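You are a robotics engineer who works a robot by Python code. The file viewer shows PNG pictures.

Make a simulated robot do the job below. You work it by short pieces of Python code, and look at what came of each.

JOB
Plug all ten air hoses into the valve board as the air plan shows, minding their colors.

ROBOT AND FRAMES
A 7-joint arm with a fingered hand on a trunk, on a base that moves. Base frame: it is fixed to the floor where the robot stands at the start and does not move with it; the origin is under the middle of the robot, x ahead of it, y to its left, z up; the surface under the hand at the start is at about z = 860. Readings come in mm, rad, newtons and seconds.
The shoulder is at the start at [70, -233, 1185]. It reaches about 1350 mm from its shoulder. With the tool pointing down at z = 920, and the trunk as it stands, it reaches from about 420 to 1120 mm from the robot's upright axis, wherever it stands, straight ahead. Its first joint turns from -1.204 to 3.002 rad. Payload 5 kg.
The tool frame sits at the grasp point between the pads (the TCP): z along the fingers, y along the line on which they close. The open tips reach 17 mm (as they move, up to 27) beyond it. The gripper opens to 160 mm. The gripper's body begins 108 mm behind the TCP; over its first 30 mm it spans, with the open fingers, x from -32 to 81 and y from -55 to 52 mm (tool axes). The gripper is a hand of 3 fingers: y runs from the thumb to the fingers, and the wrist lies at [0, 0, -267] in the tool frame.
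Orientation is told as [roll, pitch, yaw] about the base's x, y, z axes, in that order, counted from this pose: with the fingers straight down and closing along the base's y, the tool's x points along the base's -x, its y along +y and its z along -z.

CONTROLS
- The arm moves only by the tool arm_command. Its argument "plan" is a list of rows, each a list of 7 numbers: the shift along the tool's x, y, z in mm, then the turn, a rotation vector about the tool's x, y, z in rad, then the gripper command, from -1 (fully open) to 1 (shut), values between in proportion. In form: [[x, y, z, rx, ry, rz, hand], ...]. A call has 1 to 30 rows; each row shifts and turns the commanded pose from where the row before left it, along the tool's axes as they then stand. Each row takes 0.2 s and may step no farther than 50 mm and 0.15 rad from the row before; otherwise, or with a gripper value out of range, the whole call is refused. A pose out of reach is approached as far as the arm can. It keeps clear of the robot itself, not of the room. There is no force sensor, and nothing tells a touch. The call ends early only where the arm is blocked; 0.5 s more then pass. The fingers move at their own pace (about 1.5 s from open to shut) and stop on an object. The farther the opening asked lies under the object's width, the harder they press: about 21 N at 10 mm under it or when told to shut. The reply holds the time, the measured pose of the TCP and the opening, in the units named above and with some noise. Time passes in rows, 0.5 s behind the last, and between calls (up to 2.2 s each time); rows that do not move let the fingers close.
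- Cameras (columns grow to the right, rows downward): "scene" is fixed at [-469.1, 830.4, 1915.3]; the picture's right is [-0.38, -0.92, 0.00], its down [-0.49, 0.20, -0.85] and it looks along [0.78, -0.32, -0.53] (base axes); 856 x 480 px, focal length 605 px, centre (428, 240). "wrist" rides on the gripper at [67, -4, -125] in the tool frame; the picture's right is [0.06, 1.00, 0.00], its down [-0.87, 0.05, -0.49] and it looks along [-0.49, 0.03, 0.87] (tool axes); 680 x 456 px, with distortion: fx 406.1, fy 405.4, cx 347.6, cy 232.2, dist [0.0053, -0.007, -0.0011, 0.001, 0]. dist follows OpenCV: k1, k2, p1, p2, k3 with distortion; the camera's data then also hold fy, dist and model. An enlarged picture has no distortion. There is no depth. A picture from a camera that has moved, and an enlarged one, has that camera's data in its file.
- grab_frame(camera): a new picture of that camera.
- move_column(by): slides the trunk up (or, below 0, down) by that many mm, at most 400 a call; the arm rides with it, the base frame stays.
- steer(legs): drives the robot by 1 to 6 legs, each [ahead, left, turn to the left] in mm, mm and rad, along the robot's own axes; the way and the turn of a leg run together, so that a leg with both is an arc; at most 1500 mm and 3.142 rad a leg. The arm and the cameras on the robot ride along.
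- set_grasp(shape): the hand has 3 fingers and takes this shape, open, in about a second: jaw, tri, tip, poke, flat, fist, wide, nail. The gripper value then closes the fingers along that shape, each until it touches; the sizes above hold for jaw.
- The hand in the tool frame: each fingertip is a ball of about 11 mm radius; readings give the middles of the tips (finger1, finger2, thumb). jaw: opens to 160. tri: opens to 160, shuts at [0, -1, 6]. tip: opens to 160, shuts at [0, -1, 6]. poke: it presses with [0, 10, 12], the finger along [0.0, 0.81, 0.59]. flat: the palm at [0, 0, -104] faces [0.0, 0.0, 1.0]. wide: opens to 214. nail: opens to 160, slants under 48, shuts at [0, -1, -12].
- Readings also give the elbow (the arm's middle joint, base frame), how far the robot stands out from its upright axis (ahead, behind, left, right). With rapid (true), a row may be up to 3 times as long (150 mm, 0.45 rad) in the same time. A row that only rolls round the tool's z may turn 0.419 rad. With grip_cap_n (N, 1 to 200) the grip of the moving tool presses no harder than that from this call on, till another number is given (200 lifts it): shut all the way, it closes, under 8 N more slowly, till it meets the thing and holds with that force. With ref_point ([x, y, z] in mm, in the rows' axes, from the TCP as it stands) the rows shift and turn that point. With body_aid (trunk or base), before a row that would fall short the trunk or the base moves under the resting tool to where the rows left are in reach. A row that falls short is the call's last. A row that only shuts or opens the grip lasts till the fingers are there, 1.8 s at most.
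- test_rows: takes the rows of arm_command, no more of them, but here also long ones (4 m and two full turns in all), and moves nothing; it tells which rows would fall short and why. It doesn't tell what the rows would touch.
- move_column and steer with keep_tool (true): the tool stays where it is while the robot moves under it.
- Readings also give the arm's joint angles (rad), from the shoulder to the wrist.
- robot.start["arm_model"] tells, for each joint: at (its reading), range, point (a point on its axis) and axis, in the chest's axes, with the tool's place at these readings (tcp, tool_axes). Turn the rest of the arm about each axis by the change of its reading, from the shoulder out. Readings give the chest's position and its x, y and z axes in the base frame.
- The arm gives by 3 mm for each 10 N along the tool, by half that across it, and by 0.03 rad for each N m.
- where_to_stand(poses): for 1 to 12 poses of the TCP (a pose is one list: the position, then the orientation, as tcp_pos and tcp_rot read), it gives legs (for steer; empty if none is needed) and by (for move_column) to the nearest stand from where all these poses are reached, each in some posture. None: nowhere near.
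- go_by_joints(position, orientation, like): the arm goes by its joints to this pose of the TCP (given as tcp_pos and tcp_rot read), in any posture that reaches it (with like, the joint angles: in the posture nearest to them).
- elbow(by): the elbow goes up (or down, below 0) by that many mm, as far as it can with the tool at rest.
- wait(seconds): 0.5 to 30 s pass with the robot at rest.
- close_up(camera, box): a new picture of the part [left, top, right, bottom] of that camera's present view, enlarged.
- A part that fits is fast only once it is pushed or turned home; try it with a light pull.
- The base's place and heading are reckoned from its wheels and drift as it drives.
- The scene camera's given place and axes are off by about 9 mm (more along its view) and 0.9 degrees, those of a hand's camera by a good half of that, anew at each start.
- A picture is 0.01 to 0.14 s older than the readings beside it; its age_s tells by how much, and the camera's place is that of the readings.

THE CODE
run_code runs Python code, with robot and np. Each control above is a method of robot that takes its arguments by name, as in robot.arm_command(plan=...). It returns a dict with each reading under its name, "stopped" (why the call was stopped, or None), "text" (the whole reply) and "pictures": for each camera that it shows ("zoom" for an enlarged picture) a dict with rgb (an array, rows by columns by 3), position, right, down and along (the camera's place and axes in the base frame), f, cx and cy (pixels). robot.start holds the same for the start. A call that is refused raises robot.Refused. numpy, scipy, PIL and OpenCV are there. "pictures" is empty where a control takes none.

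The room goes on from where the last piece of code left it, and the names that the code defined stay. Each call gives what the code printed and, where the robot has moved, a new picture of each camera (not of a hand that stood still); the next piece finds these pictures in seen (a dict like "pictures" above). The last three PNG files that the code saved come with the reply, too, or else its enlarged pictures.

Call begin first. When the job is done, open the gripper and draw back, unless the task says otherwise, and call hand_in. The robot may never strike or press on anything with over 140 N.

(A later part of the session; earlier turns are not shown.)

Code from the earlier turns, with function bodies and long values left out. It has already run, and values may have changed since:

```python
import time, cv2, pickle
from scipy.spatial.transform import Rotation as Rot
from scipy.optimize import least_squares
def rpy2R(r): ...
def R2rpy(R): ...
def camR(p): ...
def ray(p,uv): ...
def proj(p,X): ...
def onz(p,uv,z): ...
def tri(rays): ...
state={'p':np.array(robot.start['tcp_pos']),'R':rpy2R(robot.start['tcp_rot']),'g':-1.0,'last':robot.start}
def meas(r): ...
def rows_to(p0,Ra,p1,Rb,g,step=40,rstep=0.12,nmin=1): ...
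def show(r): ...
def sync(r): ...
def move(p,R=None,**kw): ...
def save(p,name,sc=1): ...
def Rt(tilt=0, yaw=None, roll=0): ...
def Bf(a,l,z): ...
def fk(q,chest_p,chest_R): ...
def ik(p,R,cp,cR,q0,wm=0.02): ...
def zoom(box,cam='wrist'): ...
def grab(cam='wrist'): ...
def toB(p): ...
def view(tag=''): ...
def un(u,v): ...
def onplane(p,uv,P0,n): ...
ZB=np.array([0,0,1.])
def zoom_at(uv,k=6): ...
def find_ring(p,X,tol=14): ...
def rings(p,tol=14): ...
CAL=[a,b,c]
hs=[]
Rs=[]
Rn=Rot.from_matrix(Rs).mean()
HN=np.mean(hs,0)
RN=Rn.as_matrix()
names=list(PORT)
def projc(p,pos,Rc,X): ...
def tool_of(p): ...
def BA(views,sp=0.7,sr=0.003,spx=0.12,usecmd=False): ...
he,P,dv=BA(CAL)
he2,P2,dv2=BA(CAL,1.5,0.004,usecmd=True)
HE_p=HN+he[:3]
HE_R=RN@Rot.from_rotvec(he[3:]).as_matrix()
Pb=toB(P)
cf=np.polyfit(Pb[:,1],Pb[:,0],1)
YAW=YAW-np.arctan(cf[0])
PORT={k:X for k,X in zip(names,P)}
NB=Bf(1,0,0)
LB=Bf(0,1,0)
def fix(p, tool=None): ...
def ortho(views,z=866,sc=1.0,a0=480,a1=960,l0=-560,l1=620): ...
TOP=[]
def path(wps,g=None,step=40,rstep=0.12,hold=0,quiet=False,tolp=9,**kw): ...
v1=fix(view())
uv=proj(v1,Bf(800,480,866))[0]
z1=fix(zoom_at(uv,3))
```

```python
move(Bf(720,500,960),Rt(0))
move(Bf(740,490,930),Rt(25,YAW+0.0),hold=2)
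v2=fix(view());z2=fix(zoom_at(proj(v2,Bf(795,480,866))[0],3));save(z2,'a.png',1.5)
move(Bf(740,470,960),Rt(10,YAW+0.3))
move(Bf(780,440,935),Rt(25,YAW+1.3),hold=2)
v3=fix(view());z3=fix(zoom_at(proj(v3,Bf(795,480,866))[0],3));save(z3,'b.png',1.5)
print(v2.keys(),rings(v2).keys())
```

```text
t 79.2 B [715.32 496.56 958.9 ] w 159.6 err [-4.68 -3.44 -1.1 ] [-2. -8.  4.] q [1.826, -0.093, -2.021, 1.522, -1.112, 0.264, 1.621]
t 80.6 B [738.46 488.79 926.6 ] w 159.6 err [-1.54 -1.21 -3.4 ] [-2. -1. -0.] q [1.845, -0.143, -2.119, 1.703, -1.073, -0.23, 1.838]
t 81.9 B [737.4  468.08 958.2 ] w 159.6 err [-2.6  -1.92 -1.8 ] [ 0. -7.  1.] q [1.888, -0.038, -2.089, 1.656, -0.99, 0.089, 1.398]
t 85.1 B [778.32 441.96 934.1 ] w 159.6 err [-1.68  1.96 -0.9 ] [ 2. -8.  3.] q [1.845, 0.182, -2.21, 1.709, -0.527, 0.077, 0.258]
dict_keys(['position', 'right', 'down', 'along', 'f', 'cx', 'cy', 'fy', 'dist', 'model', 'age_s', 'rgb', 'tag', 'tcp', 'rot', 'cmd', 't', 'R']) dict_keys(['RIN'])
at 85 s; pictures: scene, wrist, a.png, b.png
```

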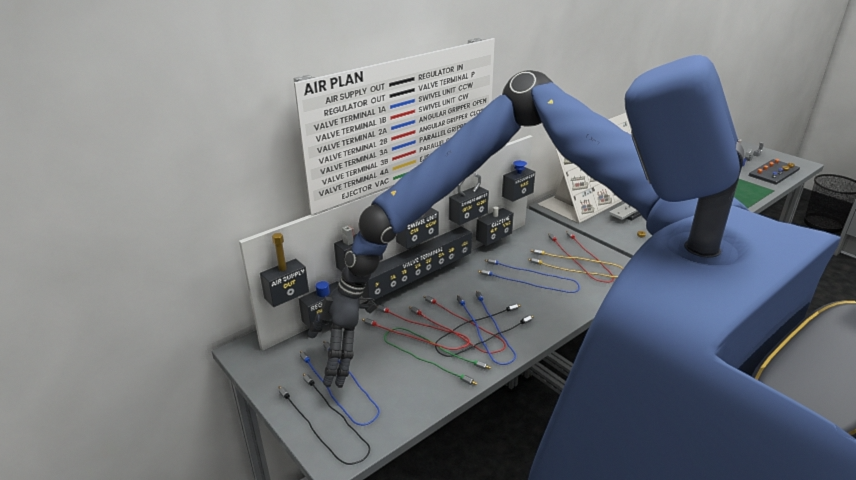

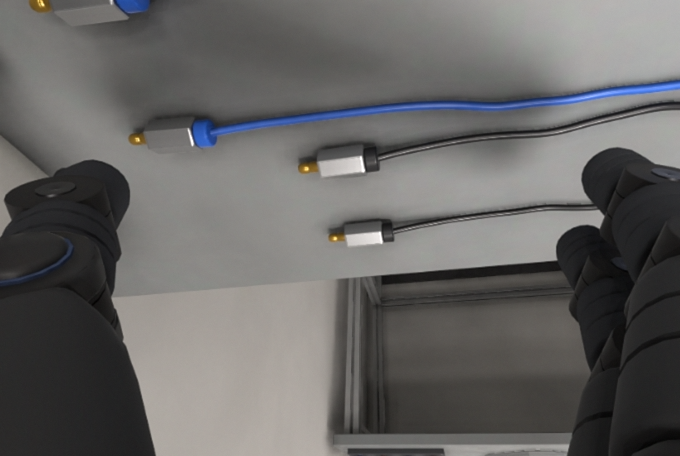

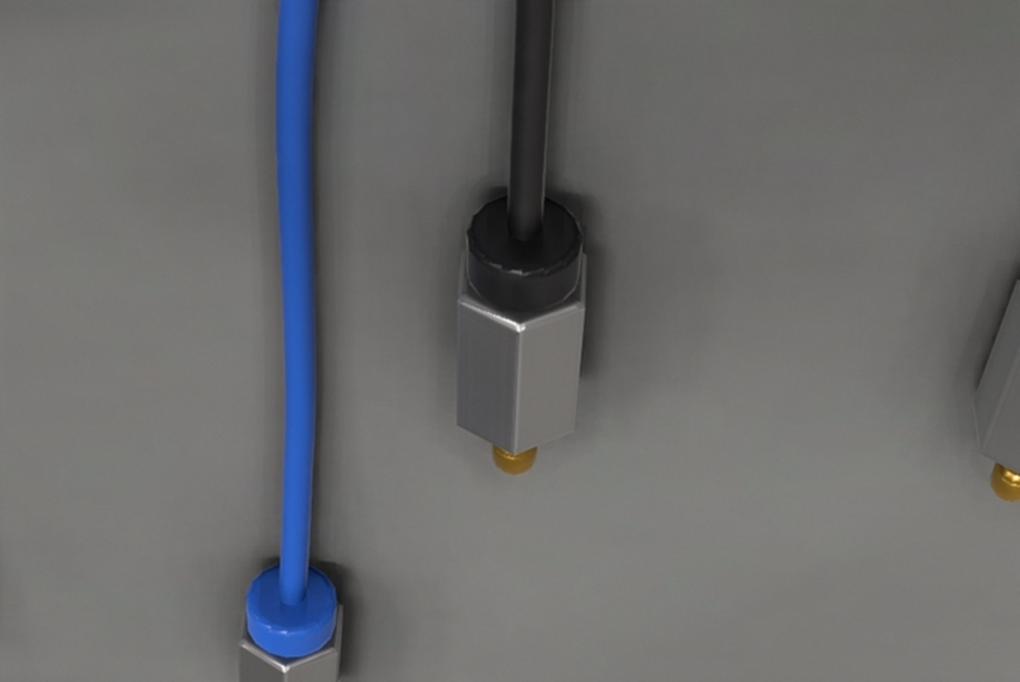

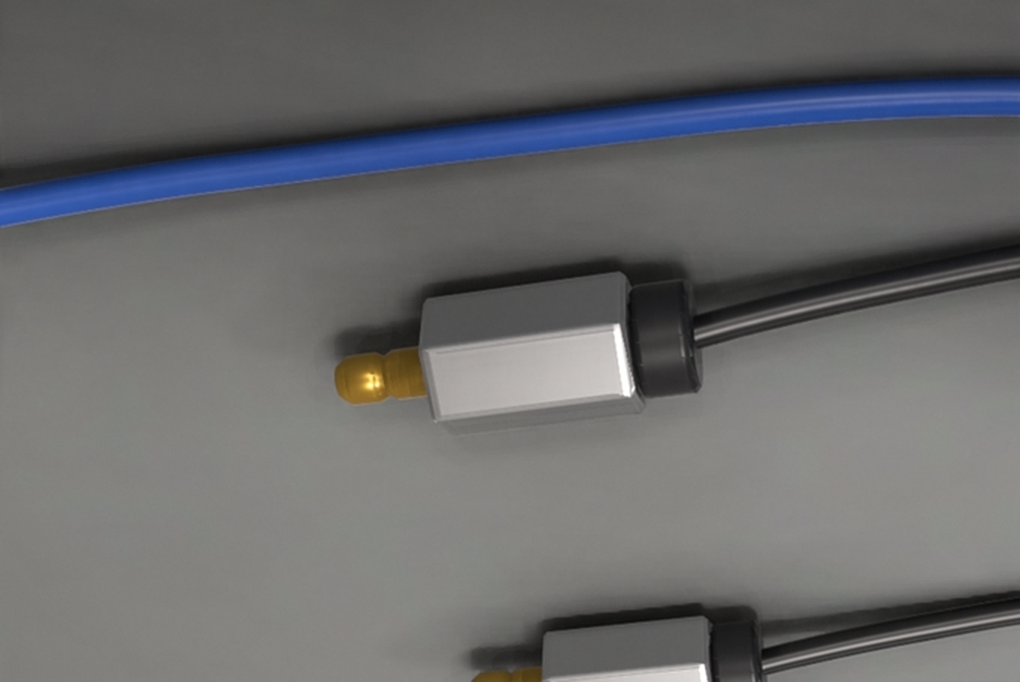

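```python
def U(u,v,s=1.5): return ((u+.5)/s-.5,(v+.5)/s-.5)
pts={'toprear':[(z1,509,171),(z2,520,326),(z3,634,393)],'topfront':[(z1,498,392),(z2,516,452),(z3,436,420)],'tip':[(z1,503,495),(z3,335,380)],'ballc':[(z1,504,468),(z2,514,452),(z3,360,378)],'hose':[(z1,520,108),(z2,526,228),(z3,695,332)],
'sideU_rear':[(z1,443,168),(z2,458,300),(z3,629,322)],'sideU_front':[(z1,435,381),(z2,457,425),(z3,424,347)],'sideL_rear':[(z2,463,252),(z3,624,272)],'otherU_rear':[(z1,586,175),(z2,585,307)]}
for k,v in pts.items():
    X,e=tri([ray(p,U(u,w)) for p,u,w in v]);print(k,toB(X),np.round(e,2))
```

```text
toprear [780.91 480.85 876.19] [0.65 0.45 0.43]
topfront [803.92 480.74 876.29] [0.85 0.59 0.4 ]
tip [816.61 480.12 868.3 ] [0.31 0.31]
ballc [813.6  480.47 868.39] [0.47 0.45 0.34]
hose [774.06 480.93 867.7 ] [0.85 0.53 0.59]
sideU_rear [780.65 473.56 872.71] [0.97 0.59 0.96]
sideU_front [803.65 473.31 872.38] [0.68 0.55 0.56]
sideL_rear [780.71 473.89 864.67] [0.6 0.6]
otherU_rear [781.3  488.3  872.47] [0.25 0.25]
at 85 s; pictures: none, as the robot has not moved
```

```python
PHI=np.arcsin(15/38)
def Gmat(theta,phi=None):
    phi=PHI if phi is None else phi
    u=np.array([-np.cos(phi),-np.sin(phi),0]);n=np.array([-np.sin(phi),np.cos(phi),0]);z=np.array([0,0,1.])
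    th=np.radians(theta)
    return np.array([u*np.cos(th)+z*np.sin(th),n,-z*np.cos(th)+u*np.sin(th)]).T   # plug axes in the tool frame
MT=np.array([-7.5,-0.5,5.5])
def Rplug(yawB,pitch=0,roll=0): return Rot.from_euler('ZYX',[YAW+np.radians(yawB),-np.radians(pitch),np.radians(roll)]).as_matrix()
def tool_for(M,Rp,theta):
    R=Rp@Gmat(theta).T; return M-R@MT,R
def gval(w): return 1-w/80.
move(Bf(760,420,1000),Rt(10,YAW+0.6))
p,R=tool_for(Bf(720,310,900),Rplug(0),6)
move(p+[0,0,80],R,g=gval(22));move(p,R,hold=3)
print(state['last']['fingertips'])
for zc in (884,880,878,876,875,874,873,872,871,870):
    p,R=tool_for(Bf(720,310,zc),Rplug(0),6)
    r=move(p,R,quiet=True,hold=1);v=fix(grab());pm,Rm=meas(r)
    print(zc,'cmd',toB(p),'tcp',toB(pm),'cam',toB(v['t']),'rear tip z',(pm+Rm@np.array([15,22,6]))[2].round(1),r['fingertips'])
move(p+[0,0,20],R)
```

```text
t 87.1 B [756.92 420.09 998.3 ] w 159.6 err [-3.08  0.09 -1.7 ] [  1. -12.   7.] q [1.936, 0.082, -2.086, 1.716, -0.953, 0.127, 1.037]
t 88.3 B [712.19 306.01 979.8 ] w 98.3 err [-0.18 -1.49 -4.93] [  5. -10.   8.] q [1.953, 0.206, -2.129, 1.888, -1.018, 0.098, 1.227]
t 89.9 B [713.56 304.33 902.7 ] w 23.0 err [ 1.18 -3.17 -2.03] [ 2. -8.  2.] q [1.847, 0.187, -2.176, 1.843, -0.977, 0.005, 1.21]
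[[14.7, 20.1, 5.9], [-15.3, 19.7, 6.4], [0.3, -24.8, 4.9]]
884 cmd [712.38 307.5  888.73] tcp [714.09 304.69 887.3 ] cam [713.77 304.99 886.59] rear tip z 878.8 [[15.3, 21.7, 7.9], [-14.6, 22.0, 7.2], [-0.2, -23.7, 5.6]]
880 cmd [712.38 307.5  884.73] tcp [711.84 306.22 882.4 ] cam [714.08 305.62 881.81] rear tip z 873.9 [[15.3, 21.7, 7.9], [-14.6, 22.0, 7.2], [-0.2, -23.7, 5.6]]
878 cmd [712.38 307.5  882.73] tcp [712.55 305.48 881.  ] cam [712.75 307.41 881.5 ] rear tip z 872.5 [[15.9, 21.3, 6.1], [-14.6, 22.0, 7.2], [-0.2, -23.7, 5.6]]
876 cmd [712.38 307.5  880.73] tcp [713.03 306.69 880.6 ] cam [712.38 308.03 880.48] rear tip z 872.2 [[15.9, 21.3, 6.1], [-14.6, 22.0, 7.2], [-0.2, -23.7, 5.6]]
875 cmd [712.38 307.5  879.73] tcp [712.8  307.29 880.3 ] cam [712.37 307.89 880.72] rear tip z 872.0 [[14.4, 19.7, 6.4], [-14.6, 22.0, 7.2], [-0.2, -23.7, 5.6]]
874 cmd [712.38 307.5  878.73] tcp [713.02 307.01 880.2 ] cam [712.26 308.06 881.16] rear tip z 871.9 [[14.4, 19.7, 6.4], [-14.6, 22.0, 7.2], [-0.2, -23.7, 5.6]]
873 cmd [712.38 307.5  877.73] tcp [713.15 307.07 880.  ] cam [711.39 307.8  880.78] rear tip z 871.7 [[14.4, 19.7, 6.4], [-14.6, 22.0, 7.2], [-0.2, -23.7, 5.6]]
872 cmd [712.38 307.5  876.73] tcp [712.47 306.55 880.  ] cam [713.27 306.97 879.84] rear tip z 871.8 [[14.5, 21.3, 5.1], [-14.6, 22.0, 7.2], [-0.2, -23.7, 5.6]]
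871 cmd [712.38 307.5  875.73] tcp [712.3  307.02 880.  ] cam [713.06 307.34 879.78] rear tip z 871.8 [[14.5, 21.3, 5.1], [-14.6, 22.0, 7.2], [-0.2, -23.7, 5.6]]
870 cmd [712.38 307.5  874.73] tcp [712.4  306.68 880.1 ] cam [712.25 307.85 881.32] rear tip z 871.9 [[15.0, 21.5, 6.5], [-14.6, 22.0, 7.2], [-0.2, -23.7, 5.6]]
t 97.9 B [713.24 308.72 892.4 ] w 23.1 err [ 0.86  1.22 -2.33] [-0. -6.  1.] q [1.834, 0.178, -2.183, 1.834, -0.97, -0.003, 1.21]
at 98 s; pictures: scene, wrist
```

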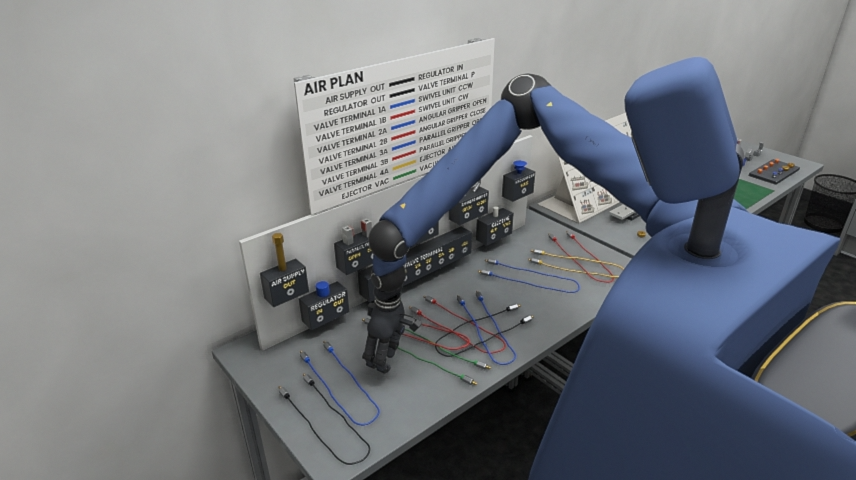

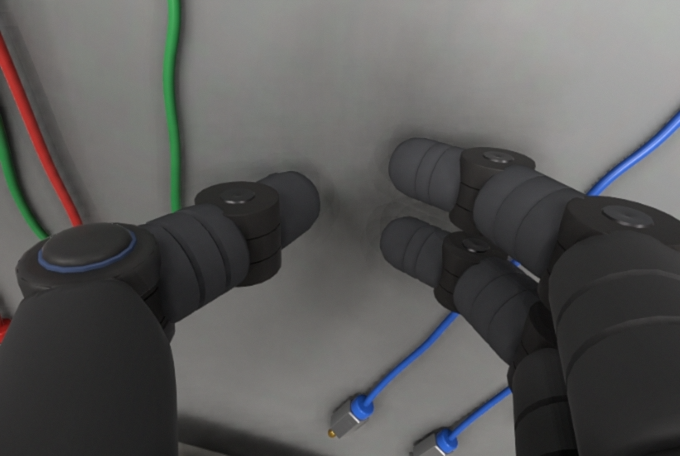

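```python
print(toB(onz(v1,(424,238),868.3)),toB(onz(v1,(431,158),868.3)))
move(state['p']+[0,0,60])
p,R=tool_for(Bf(779,546,920),Rplug(0),6)
move(p+[0,0,30],R,g=gval(30));move(p,R,hold=2)
v=fix(grab());z=fix(zoom_at(proj(v,Bf(795,546,868))[0],4));save(z,'a.png',1.5)
```

```text
[814.59 545.39 868.3 ] [775.07 545.23 868.3 ]
t 99.6 B [711.52 304.85 952.4 ] w 23.1 err [-0.85 -2.64 -2.33] [-0. -6.  1.] q [1.92, 0.197, -2.15, 1.876, -1.0, 0.065, 1.23]
t 101.5 B [772.17 543.79 950.4 ] w 29.8 err [ 0.8   0.3  -4.33] [-0. -5.  1.] q [1.836, -0.204, -2.096, 1.361, -1.054, 0.253, 1.192]
t 102.5 B [770.11 543.91 923.4 ] w 29.8 err [-1.26  0.41 -1.33] [ 2. -6.  4.] q [1.799, -0.209, -2.108, 1.351, -1.042, 0.223, 1.189]
at 103 s; pictures: scene, wrist, a.png
```

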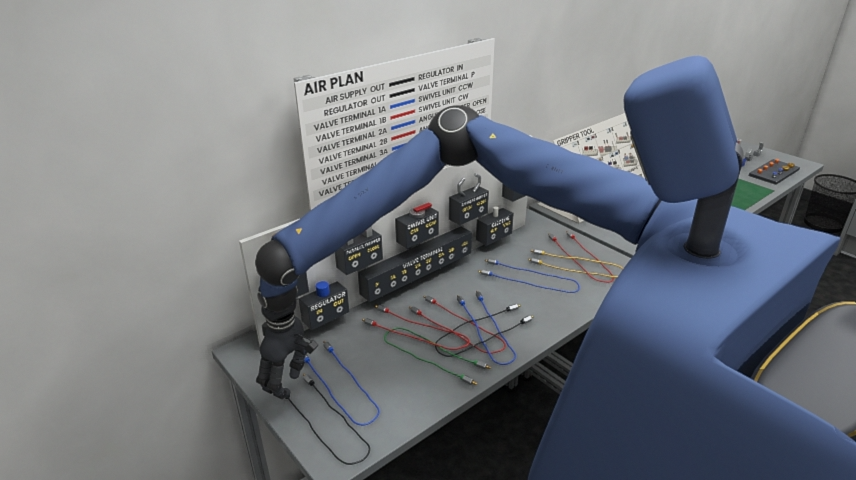

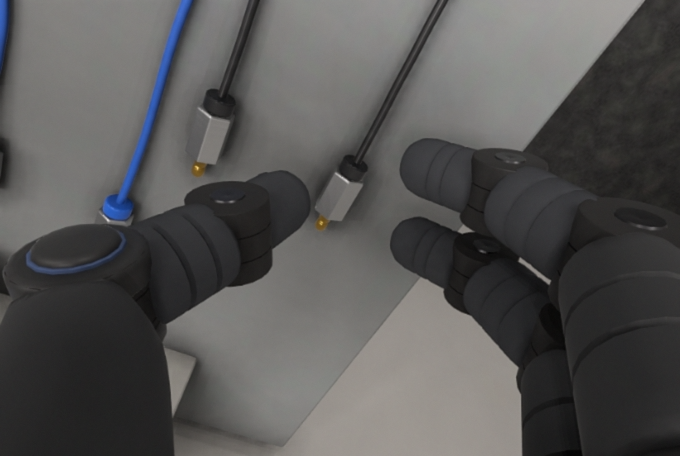

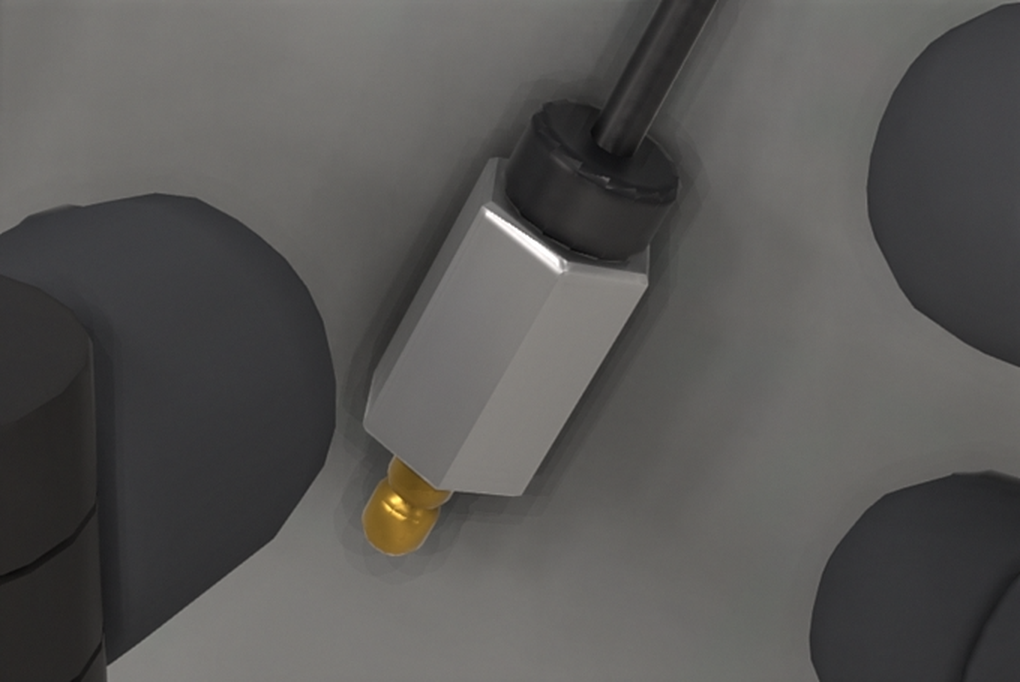

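```python
from scipy.ndimage import map_coordinates, gaussian_filter
DIM=dict(L=23.6,Rh=8.55,C=7.0,Rc=6.5,P=9.3,r=3.0)
def inside(Q,D,m=0.15):
    x=Q[...,0];y=Q[...,1];z_=Q[...,2];rr=np.hypot(y,z_)
    hx=np.maximum(np.abs(y),np.maximum(np.abs(.5*y+.866*z_),np.abs(.5*y-.866*z_)))
    return ((x<-m)&(x>-D['L']+m)&(hx<D['Rh']*.866-m))|((x<=-D['L']+m)&(x>-D['L']-D['C']+m)&(rr<D['Rc']-m))|((x>-m)&(x<D['P'])&(rr<D['r']-m))|((x<=-D['L']-D['C']+m)&(x>-D['L']-D['C']-12)&(rr<2.3))
def model_pts(cam,D):
    # cam: camera centre in the plug frame. gives points, tangents, weights, kind
    Pn=[];Tn=[];Wn=[];Kd=[]
    def add(p,t,w,k): Pn.append(p);Tn.append(t);Wn.append(w);Kd.append(k)
    V=[np.array([0,D['Rh']*np.sin(k*np.pi/3),D['Rh']*np.cos(k*np.pi/3)]) for k in range(7)];ex=np.array([1.,0,0])
    for k in range(6):
        for s in np.linspace(.08,.92,12): add(V[k]-ex*s*D['L'],ex,1,0)
        t=V[k+1]-V[k];t=t/np.linalg.norm(t)
        for s in np.linspace(.15,.85,6):
            q=V[k]*(1-s)+V[k+1]*s;add(q,t,1,1);add(q-ex*D['L'],t,.5,2)
    d=np.hypot(cam[1],cam[2]);a0=np.arctan2(cam[2],cam[1])
    for rad,xs,kd,w in ((D['Rc'],np.linspace(-D['L']-D['C']+1,-D['L']-1,4),3,1),(D['r'],np.r_[np.linspace(1,4,3),np.linspace(D['P']-2,D['P'],3)],4,1.5)):
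        for sg in (1,-1):
            an=a0+sg*np.arccos(min(1,rad/d))
            for x in xs: add(np.array([x,rad*np.cos(an),rad*np.sin(an)]),ex,w,kd)
    for an in a0+np.pi+np.linspace(-1.4,1.4,14):
        add(np.array([-D['L']-D['C'],D['Rc']*np.cos(an),D['Rc']*np.sin(an)]),np.array([0,-np.sin(an),np.cos(an)]),.7,5)
    c0=ex*D['P'];w_=cam-c0;w_/=np.linalg.norm(w_);e1=ex-w_*w_[0];e1/=np.linalg.norm(e1);e2=np.cross(w_,e1)
    for an in np.linspace(-1.45,1.45,16): add(c0+D['r']*(e1*np.cos(an)+e2*np.sin(an)),-e1*np.sin(an)+e2*np.cos(an),1.5,6)
    return np.array(Pn),np.array(Tn),np.array(Wn,float),np.array(Kd)
def visible(Pn,cam,D,balls=None):
    dv=cam-Pn;dv/=np.linalg.norm(dv,axis=1)[:,None]
    Q=Pn[:,None]+dv[:,None]*np.arange(.6,35,.6)[None,:,None]
    ok=~inside(Q,D).any(1)
    if balls is not None:
        for b_,rb in balls:
            w=b_-Pn;t=(w*dv).sum(1);dd=np.linalg.norm(w-dv*t[:,None],axis=1)
            ok&=~((dd<rb)&(t>-2))
    return ok
def pj(p,X): return projc(p,p['position'],camR(p),X)
def fit_plug(views,O,Rp,free=(0,1,2,3,4,5),D=None,prior=None,balls=None,rads=(2.0,1.2,.7,.4,.3),fitD=()):
    D=dict(DIM if D is None else D);O=np.array(O,float);Rp=Rp.copy();O0,R0_=O.copy(),Rp.copy()
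    for rad in rads:
        obs=[]
        for p in views:
            cam=Rp.T@(p['position']-O);Pn,Tn,Wn,Kd=model_pts(cam,D)
            ok=visible(Pn,cam,D,None if balls is None else [(Rp.T@(b_-O),rb) for b_,rb in balls])
            sc=p['f']/np.linalg.norm(cam)
            uv=pj(p,O+Pn@Rp.T);t=pj(p,O+(Pn+.2*Tn)@Rp.T)-uv;t/=np.linalg.norm(t,axis=1)[:,None];nn=np.c_[-t[:,1],t[:,0]]
            H,Wd=p['rgb'].shape[:2];ok&=(uv[:,0]>4)&(uv[:,0]<Wd-5)&(uv[:,1]>4)&(uv[:,1]<H-5)
            ss=np.arange(-rad*sc-1,rad*sc+1.01,.5)
            im=np.sqrt(cv2.GaussianBlur(p['rgb'].astype(np.float32),(0,0),max(.8,.06*rad*sc))+10)
            prof=0
            for k in (-1,0,1):
                q=(uv[:,None]+nn[:,None]*ss[None,:,None]+t[:,None]*k*.25*sc).astype(np.float32)
                prof=prof+cv2.remap(im,q[...,0],q[...,1],cv2.INTER_LINEAR,borderMode=cv2.BORDER_REPLICATE)/3
            gr=np.linalg.norm(prof[:,2:]-prof[:,:-2],axis=2);s2=ss[1:-1]
            j=np.argmax(gr*np.exp(-.5*(s2/(rad*sc))**2),1);j=np.clip(j,1,len(s2)-2);I=np.arange(len(j))
            a_,b_,c_=gr[I,j-1],gr[I,j],gr[I,j+1];off=s2[j]+.5*np.clip(.5*(a_-c_)/(a_-2*b_+c_-1e-9),-1,1)
            w=Wn*np.minimum(1,b_/.35)*ok
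            obs.append((p,cam,uv+nn*off[:,None],nn,w,sc))
        def app(x):
            d=np.zeros(6);d[list(free)]=x[:len(free)];D2=dict(D)
            for k,dx in zip(fitD,x[len(free):]):D2[k]+=dx
            return O+Rp@d[:3],Rp@Rot.from_rotvec(d[3:]/20).as_matrix(),D2
        base=[model_pts(o[1],D)[0] for o in obs]
        def f(x):
            O2,R2,D2=app(x);res=[]
            for (p,cam,tg,nn,w,sc),Pn in zip(obs,base):
                if fitD:Pn=model_pts(cam,D2)[0]
                res.append(((pj(p,O2+Pn@R2.T)-tg)*nn).sum(1)/sc*np.sqrt(w))
            if prior is not None:
                res.append(np.r_[R0_.T@(O2-O0),Rot.from_matrix(R0_.T@R2).as_rotvec()]/np.array(prior)*.1)
            return np.concatenate(res)
        s=least_squares(f,np.zeros(len(free)+len(fitD)),loss='cauchy',f_scale=max(.08,rad*.25))
        O,Rp,D=app(s.x)
    w=np.concatenate([o[4] for o in obs]);e=s.fun[:len(w)][w>.2]/np.sqrt(w[w>.2])
    return O,Rp,D,dict(n=len(e),med=round(float(np.median(np.abs(e))),3),inl=round(float(np.mean(np.abs(e)<.15)),2))
def draw(p,O,Rp,D=None,balls=None,extra=()):
    D=DIM if D is None else D
    im=p['rgb'].copy();cam=Rp.T@(p['position']-O);Pn,_,_,_=model_pts(cam,D)
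    ok=visible(Pn,cam,D,None if balls is None else [(Rp.T@(b_-O),rb) for b_,rb in balls])
    for u in pj(p,O+Pn[ok]@Rp.T): cv2.circle(im,(int(round(u[0]*16)),int(round(u[1]*16))),20,(0,255,0),-1,cv2.LINE_AA,4)
    for X in extra:
        u=pj(p,X)[0];cv2.drawMarker(im,(int(round(u[0])),int(round(u[1]))),(255,0,255),cv2.MARKER_CROSS,12,1)
    return im
def ypr(Rp):
    y,p_,r_=Rot.from_matrix(Rp).as_euler('ZYX');return np.array([(np.degrees(y-YAW)+180)%360-180,-np.degrees(p_),np.degrees(r_)])
ims=[]
for zz,O in ((z1,Bf(804.2,480.7,868.3)),(z2,Bf(804.2,480.7,868.3)),(z3,Bf(804.2,480.7,868.3)),(z,Bf(804,545.4,868.3))):
    t0=time.time();O,Rp,D,q=fit_plug([zz],O,Rplug(0),prior=[3,3,3,.1,.05,.1]);print(toB(O),ypr(Rp),q,time.time()-t0)
    O,Rp,D,q=fit_plug([zz],O,Rp,prior=[3,3,3,.1,.02,.1],fitD=('Rh','C','Rc','P','r'),rads=(.6,.4,.3));print('   ',toB(O),ypr(Rp),q,{k:round(float(x),2) for k,x in D.items()})
    ims.append(draw(zz,O,Rp,D)[:455,:680])
save(np.vstack([np.hstack(ims[:2]),np.hstack(ims[2:])]),'a.png')
```

```text
[804.71 480.07 868.63] [-0.53  0.32 -2.21] {'n': 130, 'med': 0.05, 'inl': 0.77} 0.6792492866516113
    [805.1  480.22 869.56] [ 0.2   4.2  -2.55] {'n': 124, 'med': 0.046, 'inl': 0.84} {'L': 23.6, 'Rh': 8.6, 'C': 7.22, 'Rc': 6.3, 'P': 8.84, 'r': 2.86}
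[807.51 481.03 865.46] [-0.55  1.91  0.88] {'n': 120, 'med': 0.056, 'inl': 0.76} 0.39436817169189453
    [806.75 480.99 865.97] [-0.53  1.52  0.42] {'n': 119, 'med': 0.031, 'inl': 0.93} {'L': 23.6, 'Rh': 8.55, 'C': 5.95, 'Rc': 6.28, 'P': 9.76, 'r': 2.84}
[804.79 482.61 866.14] [-3.28  3.06 -0.33] {'n': 135, 'med': 0.068, 'inl': 0.73} 0.24552583694458008
    [804.4  482.06 866.67] [-2.09  1.75 -0.55] {'n': 132, 'med': 0.056, 'inl': 0.84} {'L': 23.6, 'Rh': 8.49, 'C': 6.48, 'Rc': 6.56, 'P': 9.64, 'r': 2.91}
[808.45 545.78 864.12] [-0.87  2.21 -0.28] {'n': 131, 'med': 0.062, 'inl': 0.78} 0.29467225074768066
    [808.2  545.8  864.08] [-0.77  0.79 -0.03] {'n': 131, 'med': 0.032, 'inl': 0.82} {'L': 23.6, 'Rh': 8.6, 'C': 6.88, 'Rc': 6.33, 'P': 9.66, 'r': 3.07}
at 103 s; pictures: a.png
```

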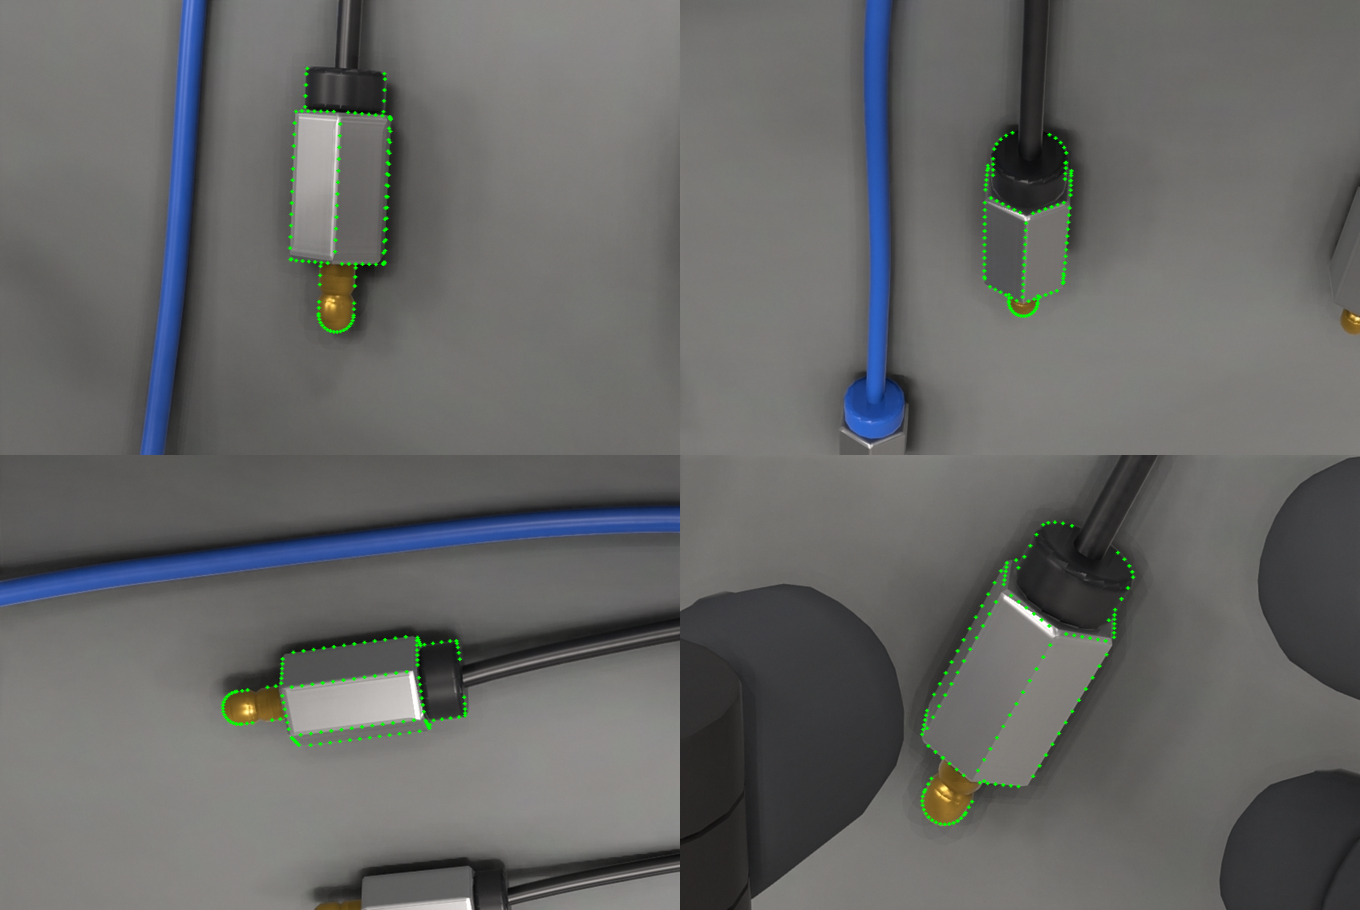

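```python
DIM=dict(L=23.2,Rh=8.42,C=6.6,Rc=6.25,P=9.5,r=2.9)
ZP=868.2
def now(n=1):
    # best estimate of the tool pose: mean of the arm reading and the camera's
    r=robot.grab_frame(camera='wrist');p=r['pictures']['wrist']
    t1,R1=tool_of(p);t2,R2=meas(state['last'])
    t=(t1+2*t2)/3;R=Rot.from_matrix([R1,R2]).mean().as_matrix()
    return fix(p,(t,R))
def zoomW(v,X,k=4):
    z=zoom_at(pj(v,X)[0],k);return fix(z,(v['t'],v['R']))
def goto_actual(t,R,v,**kw):
    # command so that the real pose (estimated in v) becomes t,R
    return move(state['p']+(t-v['t']),R@v['R'].T@state['R'],**kw)
def table_fit(v,O,yaw,k=4,rads=(2.5,1.5,.8,.4,.3)):
    Rp=Rplug(yaw);z=zoomW(v,O-Rp[:,0]*9,k)
    O,Rp,D,q=fit_plug([z],O,Rp,free=(0,1,3,5),prior=[5,5,.01,.15,.001,.3],rads=rads)
    print('plug',toB(O),ypr(Rp),q);return O,Rp,z
v=now();O,Rp,z=table_fit(v,Bf(804,545.4,ZP),0)
S_PINCH=22;TH=6
M=O-Rp[:,0]*S_PINCH;M[2]=877
t,R=tool_for(M,Rplug(ypr(Rp)[0]),TH)
goto_actual(t+[0,0,8],R,v,g=gval(24),step=15,hold=2)
v=now();O,Rp,z=table_fit(v,O,ypr(Rp)[0])
M=O-Rp[:,0]*S_PINCH;M[2]=875.5
t,R=tool_for(M,Rplug(ypr(Rp)[0]),TH);print(toB(t))
goto_actual(t,R,v,step=4,hold=2)
v=now();O,Rp,z=table_fit(v,O,ypr(Rp)[0]);print('pinch in plug frame',Rp.T@(v['t']+v['R']@MT-O))
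save(draw(z,O,Rp,extra=[v['t']+v['R']@MT]),'a.png')
```

```text
plug [805.69 545.9  868.2 ] [-0.55 -0.01  0.01] {'n': 130, 'med': 0.042, 'inl': 0.79}
t 103.7 B [775.67 544.6  889.9 ] w 24.1 err [-1.54  1.01 -1.41] [-1. -9.  2.] q [1.745, -0.216, -2.117, 1.306, -1.044, 0.199, 1.166]
plug [805.56 546.81 868.2 ] [-0.45  0.   -0.14] {'n': 131, 'med': 0.051, 'inl': 0.83}
[775.92 544.54 880.23]
t 105.0 B [775.1  541.42 879.7 ] w 24.3 err [-2.18 -2.16 -1.86] [ -0. -12.   2.] q [1.733, -0.215, -2.122, 1.302, -1.038, 0.19, 1.162]
plug [803.87 545.82 868.2 ] [-0.37 -0.    0.32] {'n': 131, 'med': 0.073, 'inl': 0.78}
pinch in plug frame [-20.93  -1.62   7.  ]
at 105 s; pictures: scene, wrist, a.png
```

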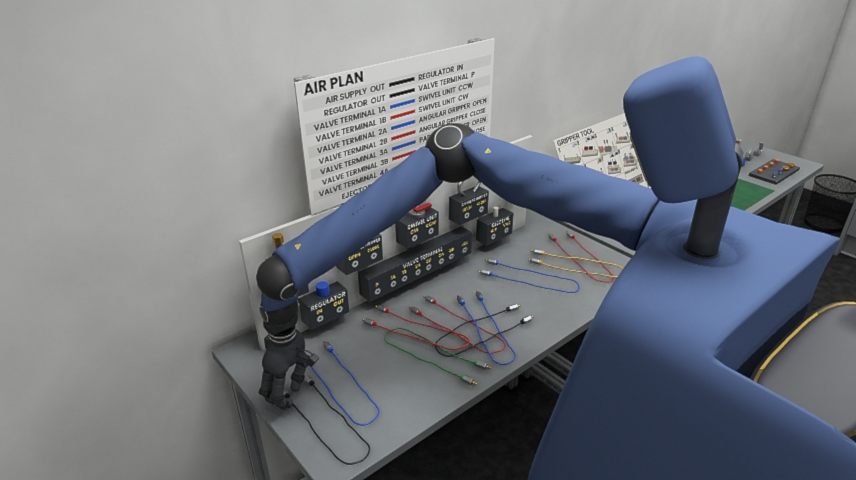

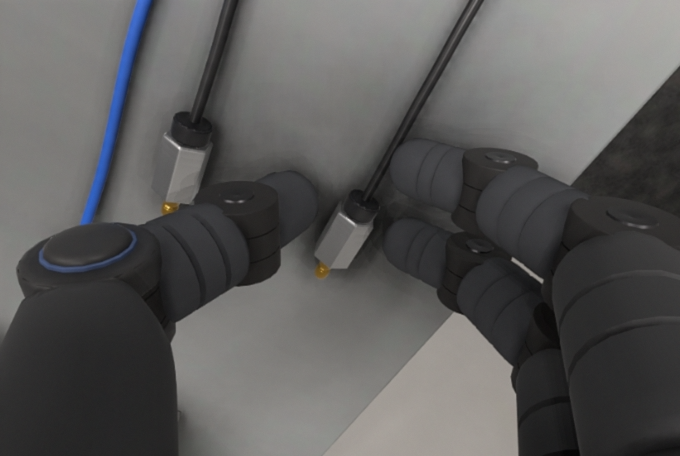

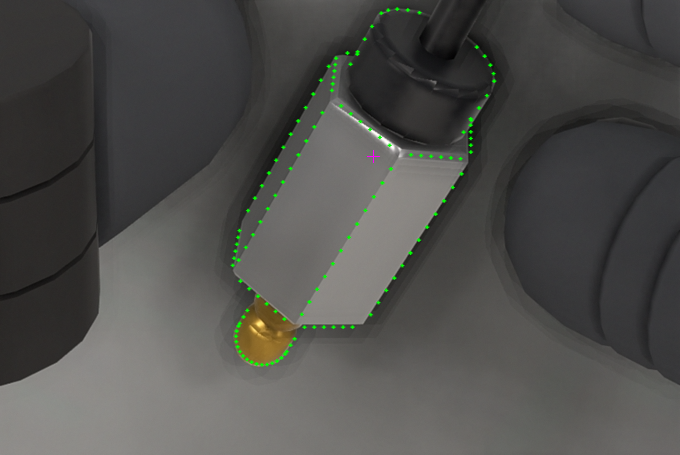

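```python
TH=1
M=O-Rp[:,0]*S_PINCH;M[2]=872.6
t,R=tool_for(M,Rplug(ypr(Rp)[0]),TH);print(toB(t))
goto_actual(t+[0,0,2],R,v,step=4,hold=2)
v=now();goto_actual(t,R,v,step=4,hold=2)
v=now();O,Rp,z=table_fit(v,O,ypr(Rp)[0]);print('pinch in plug frame',Rp.T@(v['t']+v['R']@MT-O))
def grip(g,cap=None,n=1):
    kw={} if cap is None else dict(grip_cap_n=cap)
    r=robot.arm_command(plan=[[0,0,0,0,0,0,float(g)]]*n,**kw);state['g']=g;state['last']=r
    print('grip w',r['width'],r['fingertips'],toB(r['tcp_pos']));return r
grip(gval(8),cap=6,n=3)
v=now();z=zoomW(v,O-Rp[:,0]*12,3);save(z,'a.png')
grip(gval(2),cap=30,n=3)
v=now();z=zoomW(v,O-Rp[:,0]*12,3);save(z,'b.png')
```

```text
[774.67 543.5  877.98]
t 106.4 B [775.83 544.13 878.7 ] w 23.6 err [-0.86 -1.11 -2.93] [ 2. -4. -0.] q [1.712, -0.223, -2.117, 1.222, -1.061, 0.304, 1.1]
t 107.1 B [775.39 544.06 878.4 ] w 24.1 err [-0.41 -0.56 -2.55] [-2. -1. -4.] q [1.714, -0.227, -2.119, 1.222, -1.063, 0.3, 1.101]
plug [805.02 546.46 868.2 ] [-0.46 -0.    0.24] {'n': 131, 'med': 0.074, 'inl': 0.67}
pinch in plug frame [-22.24  -0.36   4.58]
grip w 7.7 [[14.8, 12.9, 6.2], [-15.1, 14.3, 6.0], [0.0, -13.4, 4.2]] [775.78 543.62 879.4 ]
grip w 6.7 [[14.6, 12.3, 5.7], [-15.1, 14.3, 6.0], [0.0, -13.0, 4.4]] [775.78 543.62 879.3 ]
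at 110 s; pictures: scene, wrist, a.png, b.png
```

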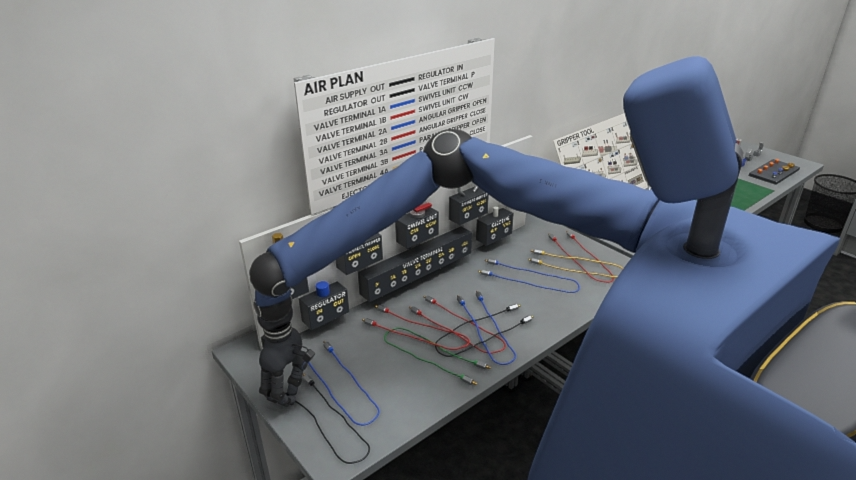

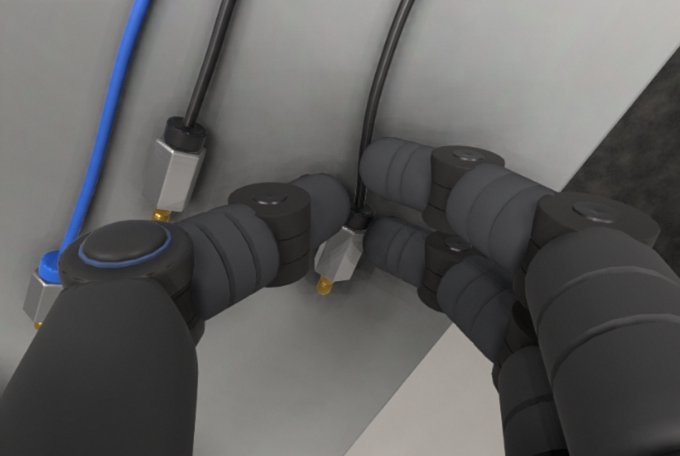

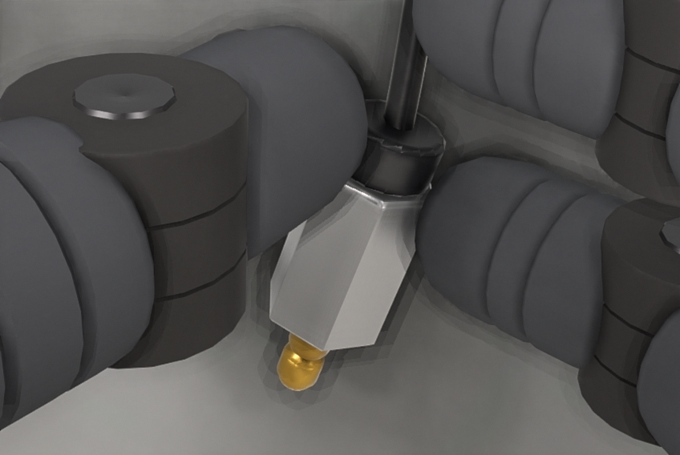

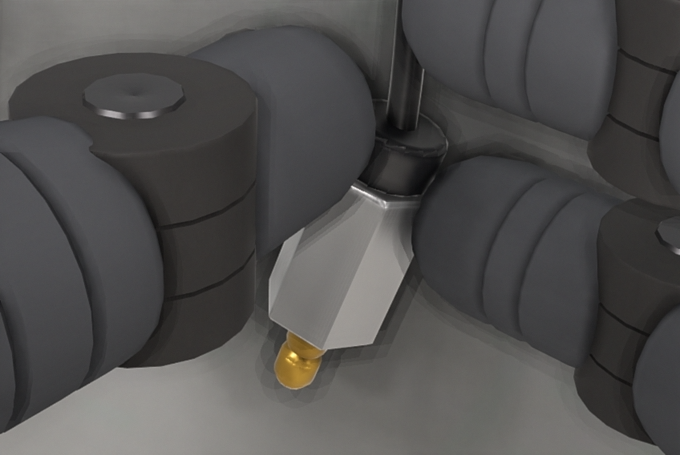

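```python
def balls_of(v,ft=None):
    ft=np.array(state['last']['fingertips']) if ft is None else ft
    out=[]
    for f_ in ft:
        sg=np.sign(f_[1])
        for d_,rb in ((0,11.5),(8,12.5),(16,13)):
            out.append((v['t']+v['R']@(f_+np.array([0,sg*d_*.72,-d_*.69])),rb))
    return out
HOLD={}
def hand_fit(v,Ot=None,Rtl=None,k=4,rads=(2.5,1.5,.8,.4,.3),prior=(3,3,3,.3,.2,.2),quiet=False):
    Ot=HOLD['O'] if Ot is None else Ot;Rtl=HOLD['R'] if Rtl is None else Rtl
    O=v['t']+v['R']@Ot;Rp=v['R']@Rtl;z=zoomW(v,O-Rp[:,0]*9,k);bl=balls_of(v)
    O,Rp,D,q=fit_plug([z],O,Rp,prior=prior,balls=bl,rads=rads)
    Ot=v['R'].T@(O-v['t']);Rtl=v['R'].T@Rp;u=Rtl[:,0]
    if not quiet: print('in hand O',Ot,'phi %.1f lean %.1f'%(np.degrees(np.arctan2(-u[1],-u[0])),np.degrees(np.arcsin(u[2]))),'pinch',Rtl.T@(MT-Ot),'tip',Ot+u*DIM['P'],q)
    HOLD.update(O=Ot,R=Rtl)
    return draw(z,O,Rp,balls=bl)
im0=hand_fit(v,v['R'].T@(O-v['t']),v['R'].T@Rp)
move(state['p']+[0,0,15],step=5,hold=1);v=now();im1=hand_fit(v)
move(state['p']+[0,0,60],step=20,hold=3);v=now();im2=hand_fit(v)
print(state['last']['fingertips'])
save(np.hstack([im0,im2]),'a.png')
S=grab('scene');uv=pj(S,state['p']+[0,0,60])[0];save(zoom([uv[0]-90,uv[1]-55,uv[0]+90,uv[1]+55],'scene'),'b.png')
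```

```text
in hand O [-29.74  -6.44   9.51] phi 18.0 lean -1.5 pinch [-22.88  -1.5    4.5 ] tip [-38.78  -9.37   9.26] {'n': 87, 'med': 0.032, 'inl': 0.91}
t 110.8 B [773.7  543.32 894.4 ] w 0.0 err [-2.1  -1.3  -1.55] [-2. -3.  1.] q [1.73, -0.222, -2.103, 1.237, -1.077, 0.304, 1.107]
in hand O [-42.45  -6.36  29.4 ] phi 15.3 lean -3.6 pinch [-33.67 -11.69  23.6 ] tip [-51.6   -8.85  28.79] {'n': 21, 'med': 0.085, 'inl': 0.52}
t 112.1 B [774.47 543.09 953.3 ] w 0.0 err [-1.34 -1.53 -2.65] [ 1. -4.  1.] q [1.806, -0.202, -2.068, 1.278, -1.107, 0.349, 1.117]
in hand O [-42.69  -5.96  29.66] phi 11.5 lean -8.4 pinch [-31.66 -11.89  26.61] tip [-51.9   -7.83  28.27] {'n': 6, 'med': 0.088, 'inl': 0.67}
[[14.7, 5.1, 4.9], [-15.0, 5.2, 3.7], [-1.2, -4.7, 3.5]]
at 112 s; pictures: scene, wrist, a.png, b.png
```

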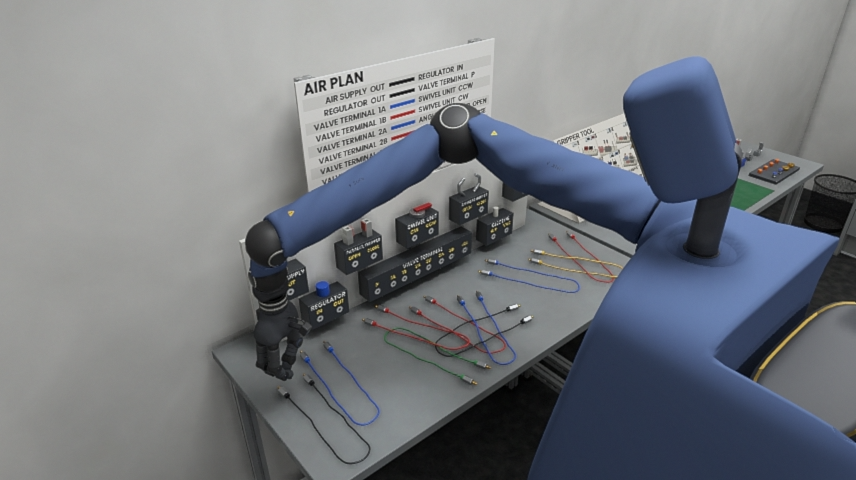

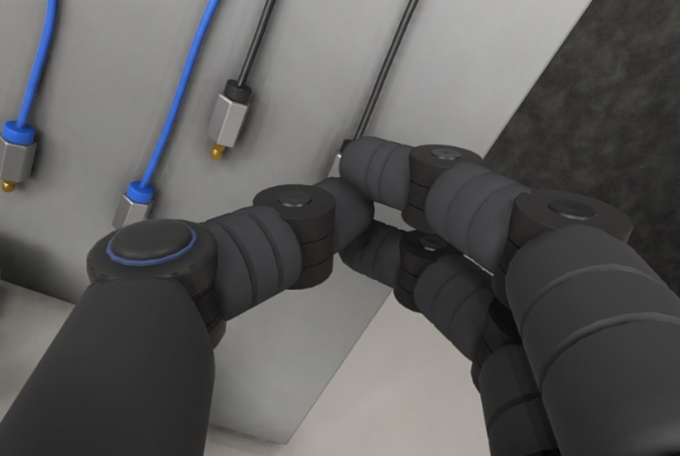

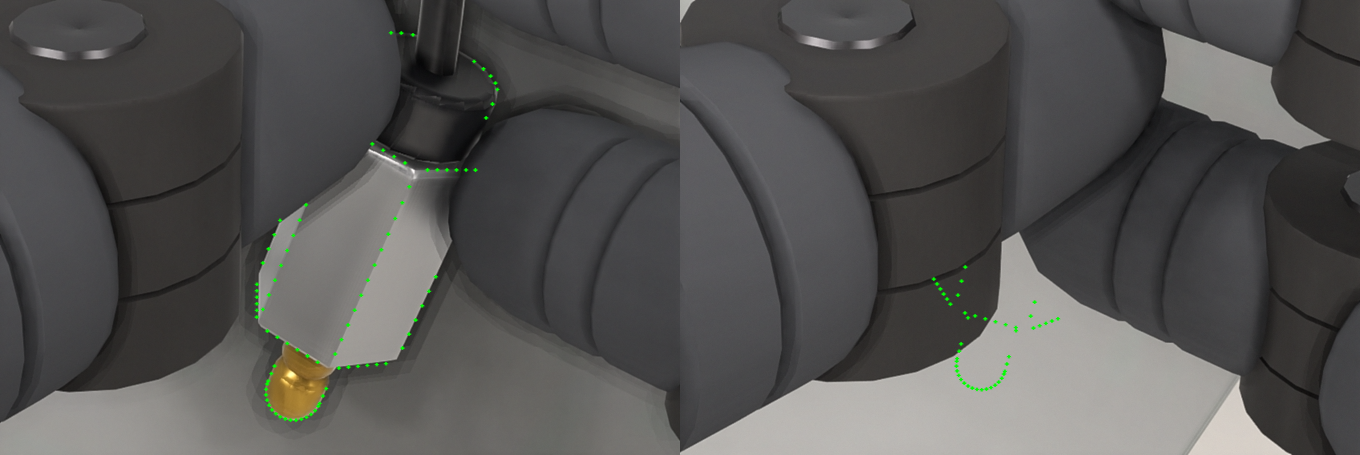

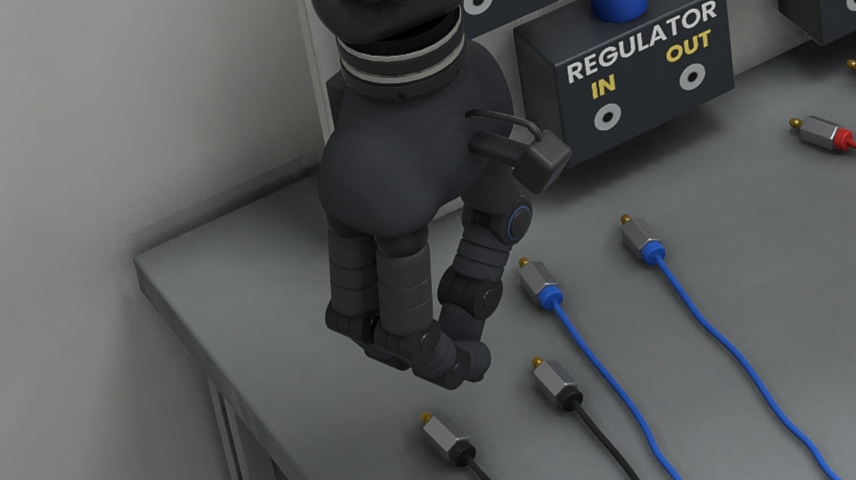

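```python
grip(gval(20),cap=200)
move(Bf(650,500,1150),Rt(0))
Cs=np.array(S['position'])
pt=Bf(480,520,1300);xx=Cs-pt;xx/=np.linalg.norm(xx);zz=-ZB-xx*(-ZB@xx);zz/=np.linalg.norm(zz)
Rshow=np.array([xx,np.cross(zz,xx),zz]).T
rows=rows_to(state['p'],state['R'],pt,Rshow,state['g'])
print(robot.test_rows(plan=rows)['text'])
```

```text
grip w 18.8 [[14.9, 20.1, 5.6], [-15.0, 20.3, 6.4], [0.2, -21.6, 4.7]] [774.4  543.21 953.5 ]
t 115.5 B [ 644.66  498.9  1146.6 ] w 19.8 err [-5.34 -1.1  -3.4 ] [ -2. -13.   6.] q [2.061, -0.038, -1.85, 1.698, -1.215, 0.431, 1.747]
every row is in reach
fingertips at the last pose, as now bent (base frame): [[291.0, 660.0, 1300.0], [314.0, 654.0, 1281.0], [293.0, 615.0, 1291.0]]
at 115 s; pictures: scene, wrist
```

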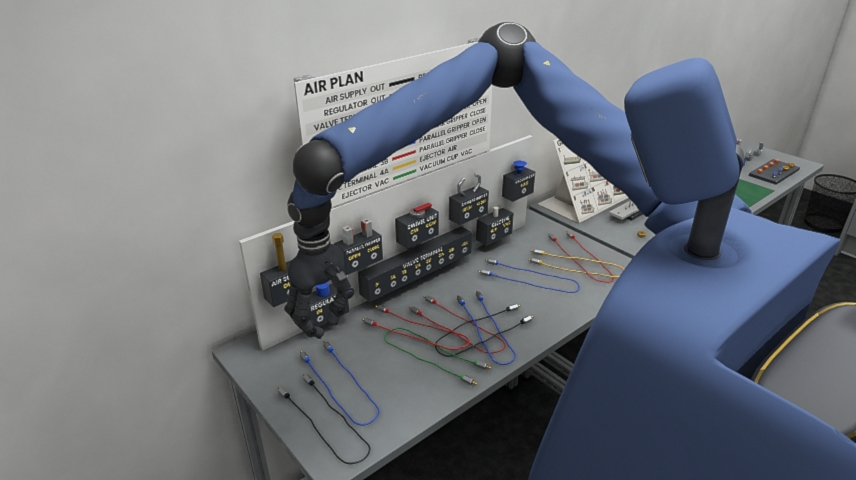

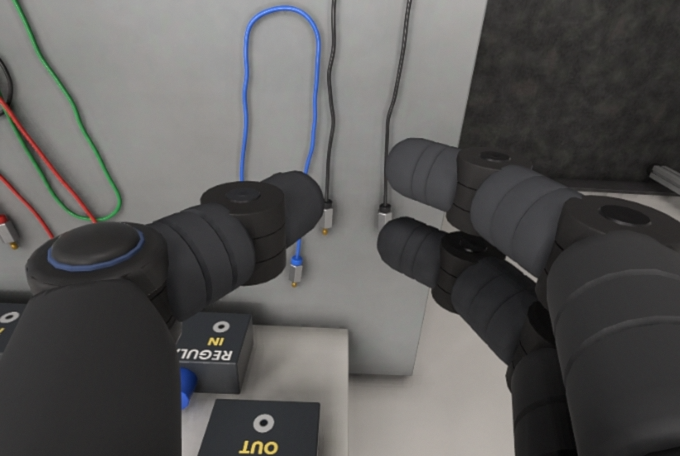

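```python
move(pt,Rshow,hold=2)
def handshot(name,half=(71,40),off=(0,0,-20)):
    S=grab('scene');t,R=meas(state['last']);uv=pj(S,t+R@np.array(off,float))[0]
    z=zoom([uv[0]-half[0],uv[1]-half[1],uv[0]+half[0],uv[1]+half[1]],'scene')
    g=(255*(z['rgb']/255.)**.55).astype(np.uint8)
    print(name,'mm/px',np.linalg.norm(t-S['position'])/z['f'],state['last']['fingertips'])
    save(g,name+'.png');return z
zj=handshot('jaw')
robot.set_grasp(shape='nail');grip(gval(20),n=3);zn=handshot('nail')
grip(gval(46),n=3);zn2=handshot('nail46')
```

```text
t 118.5 B [ 477.29  517.79 1297.6 ] w 19.8 err [-2.71 -2.21 -2.4 ] [  3. -10.   4.] q [1.869, 0.182, -1.433, 1.84, -1.133, 0.798, 2.508]
jaw mm/px 0.277801771778754 [[15.3, 21.6, 5.8], [-15.0, 20.3, 6.4], [0.2, -21.6, 4.7]]
grip w 18.5 [[15.3, 20.4, -11.0], [-15.3, 20.8, -12.4], [0.0, -22.4, -12.9]] [ 477.29  517.79 1297.7 ]
nail mm/px 0.2777848879619703 [[15.3, 20.4, -11.0], [-15.3, 20.8, -12.4], [0.0, -22.4, -12.9]]
grip w 46.8 [[14.8, 32.9, -11.3], [-15.1, 33.4, -10.8], [-0.8, -35.5, -13.2]] [ 477.29  517.79 1297.7 ]
nail46 mm/px 0.2777848879619703 [[14.8, 32.9, -11.3], [-15.1, 33.4, -10.8], [-0.8, -35.5, -13.2]]
at 124 s; pictures: scene, wrist, jaw.png, nail.png, nail46.png
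```

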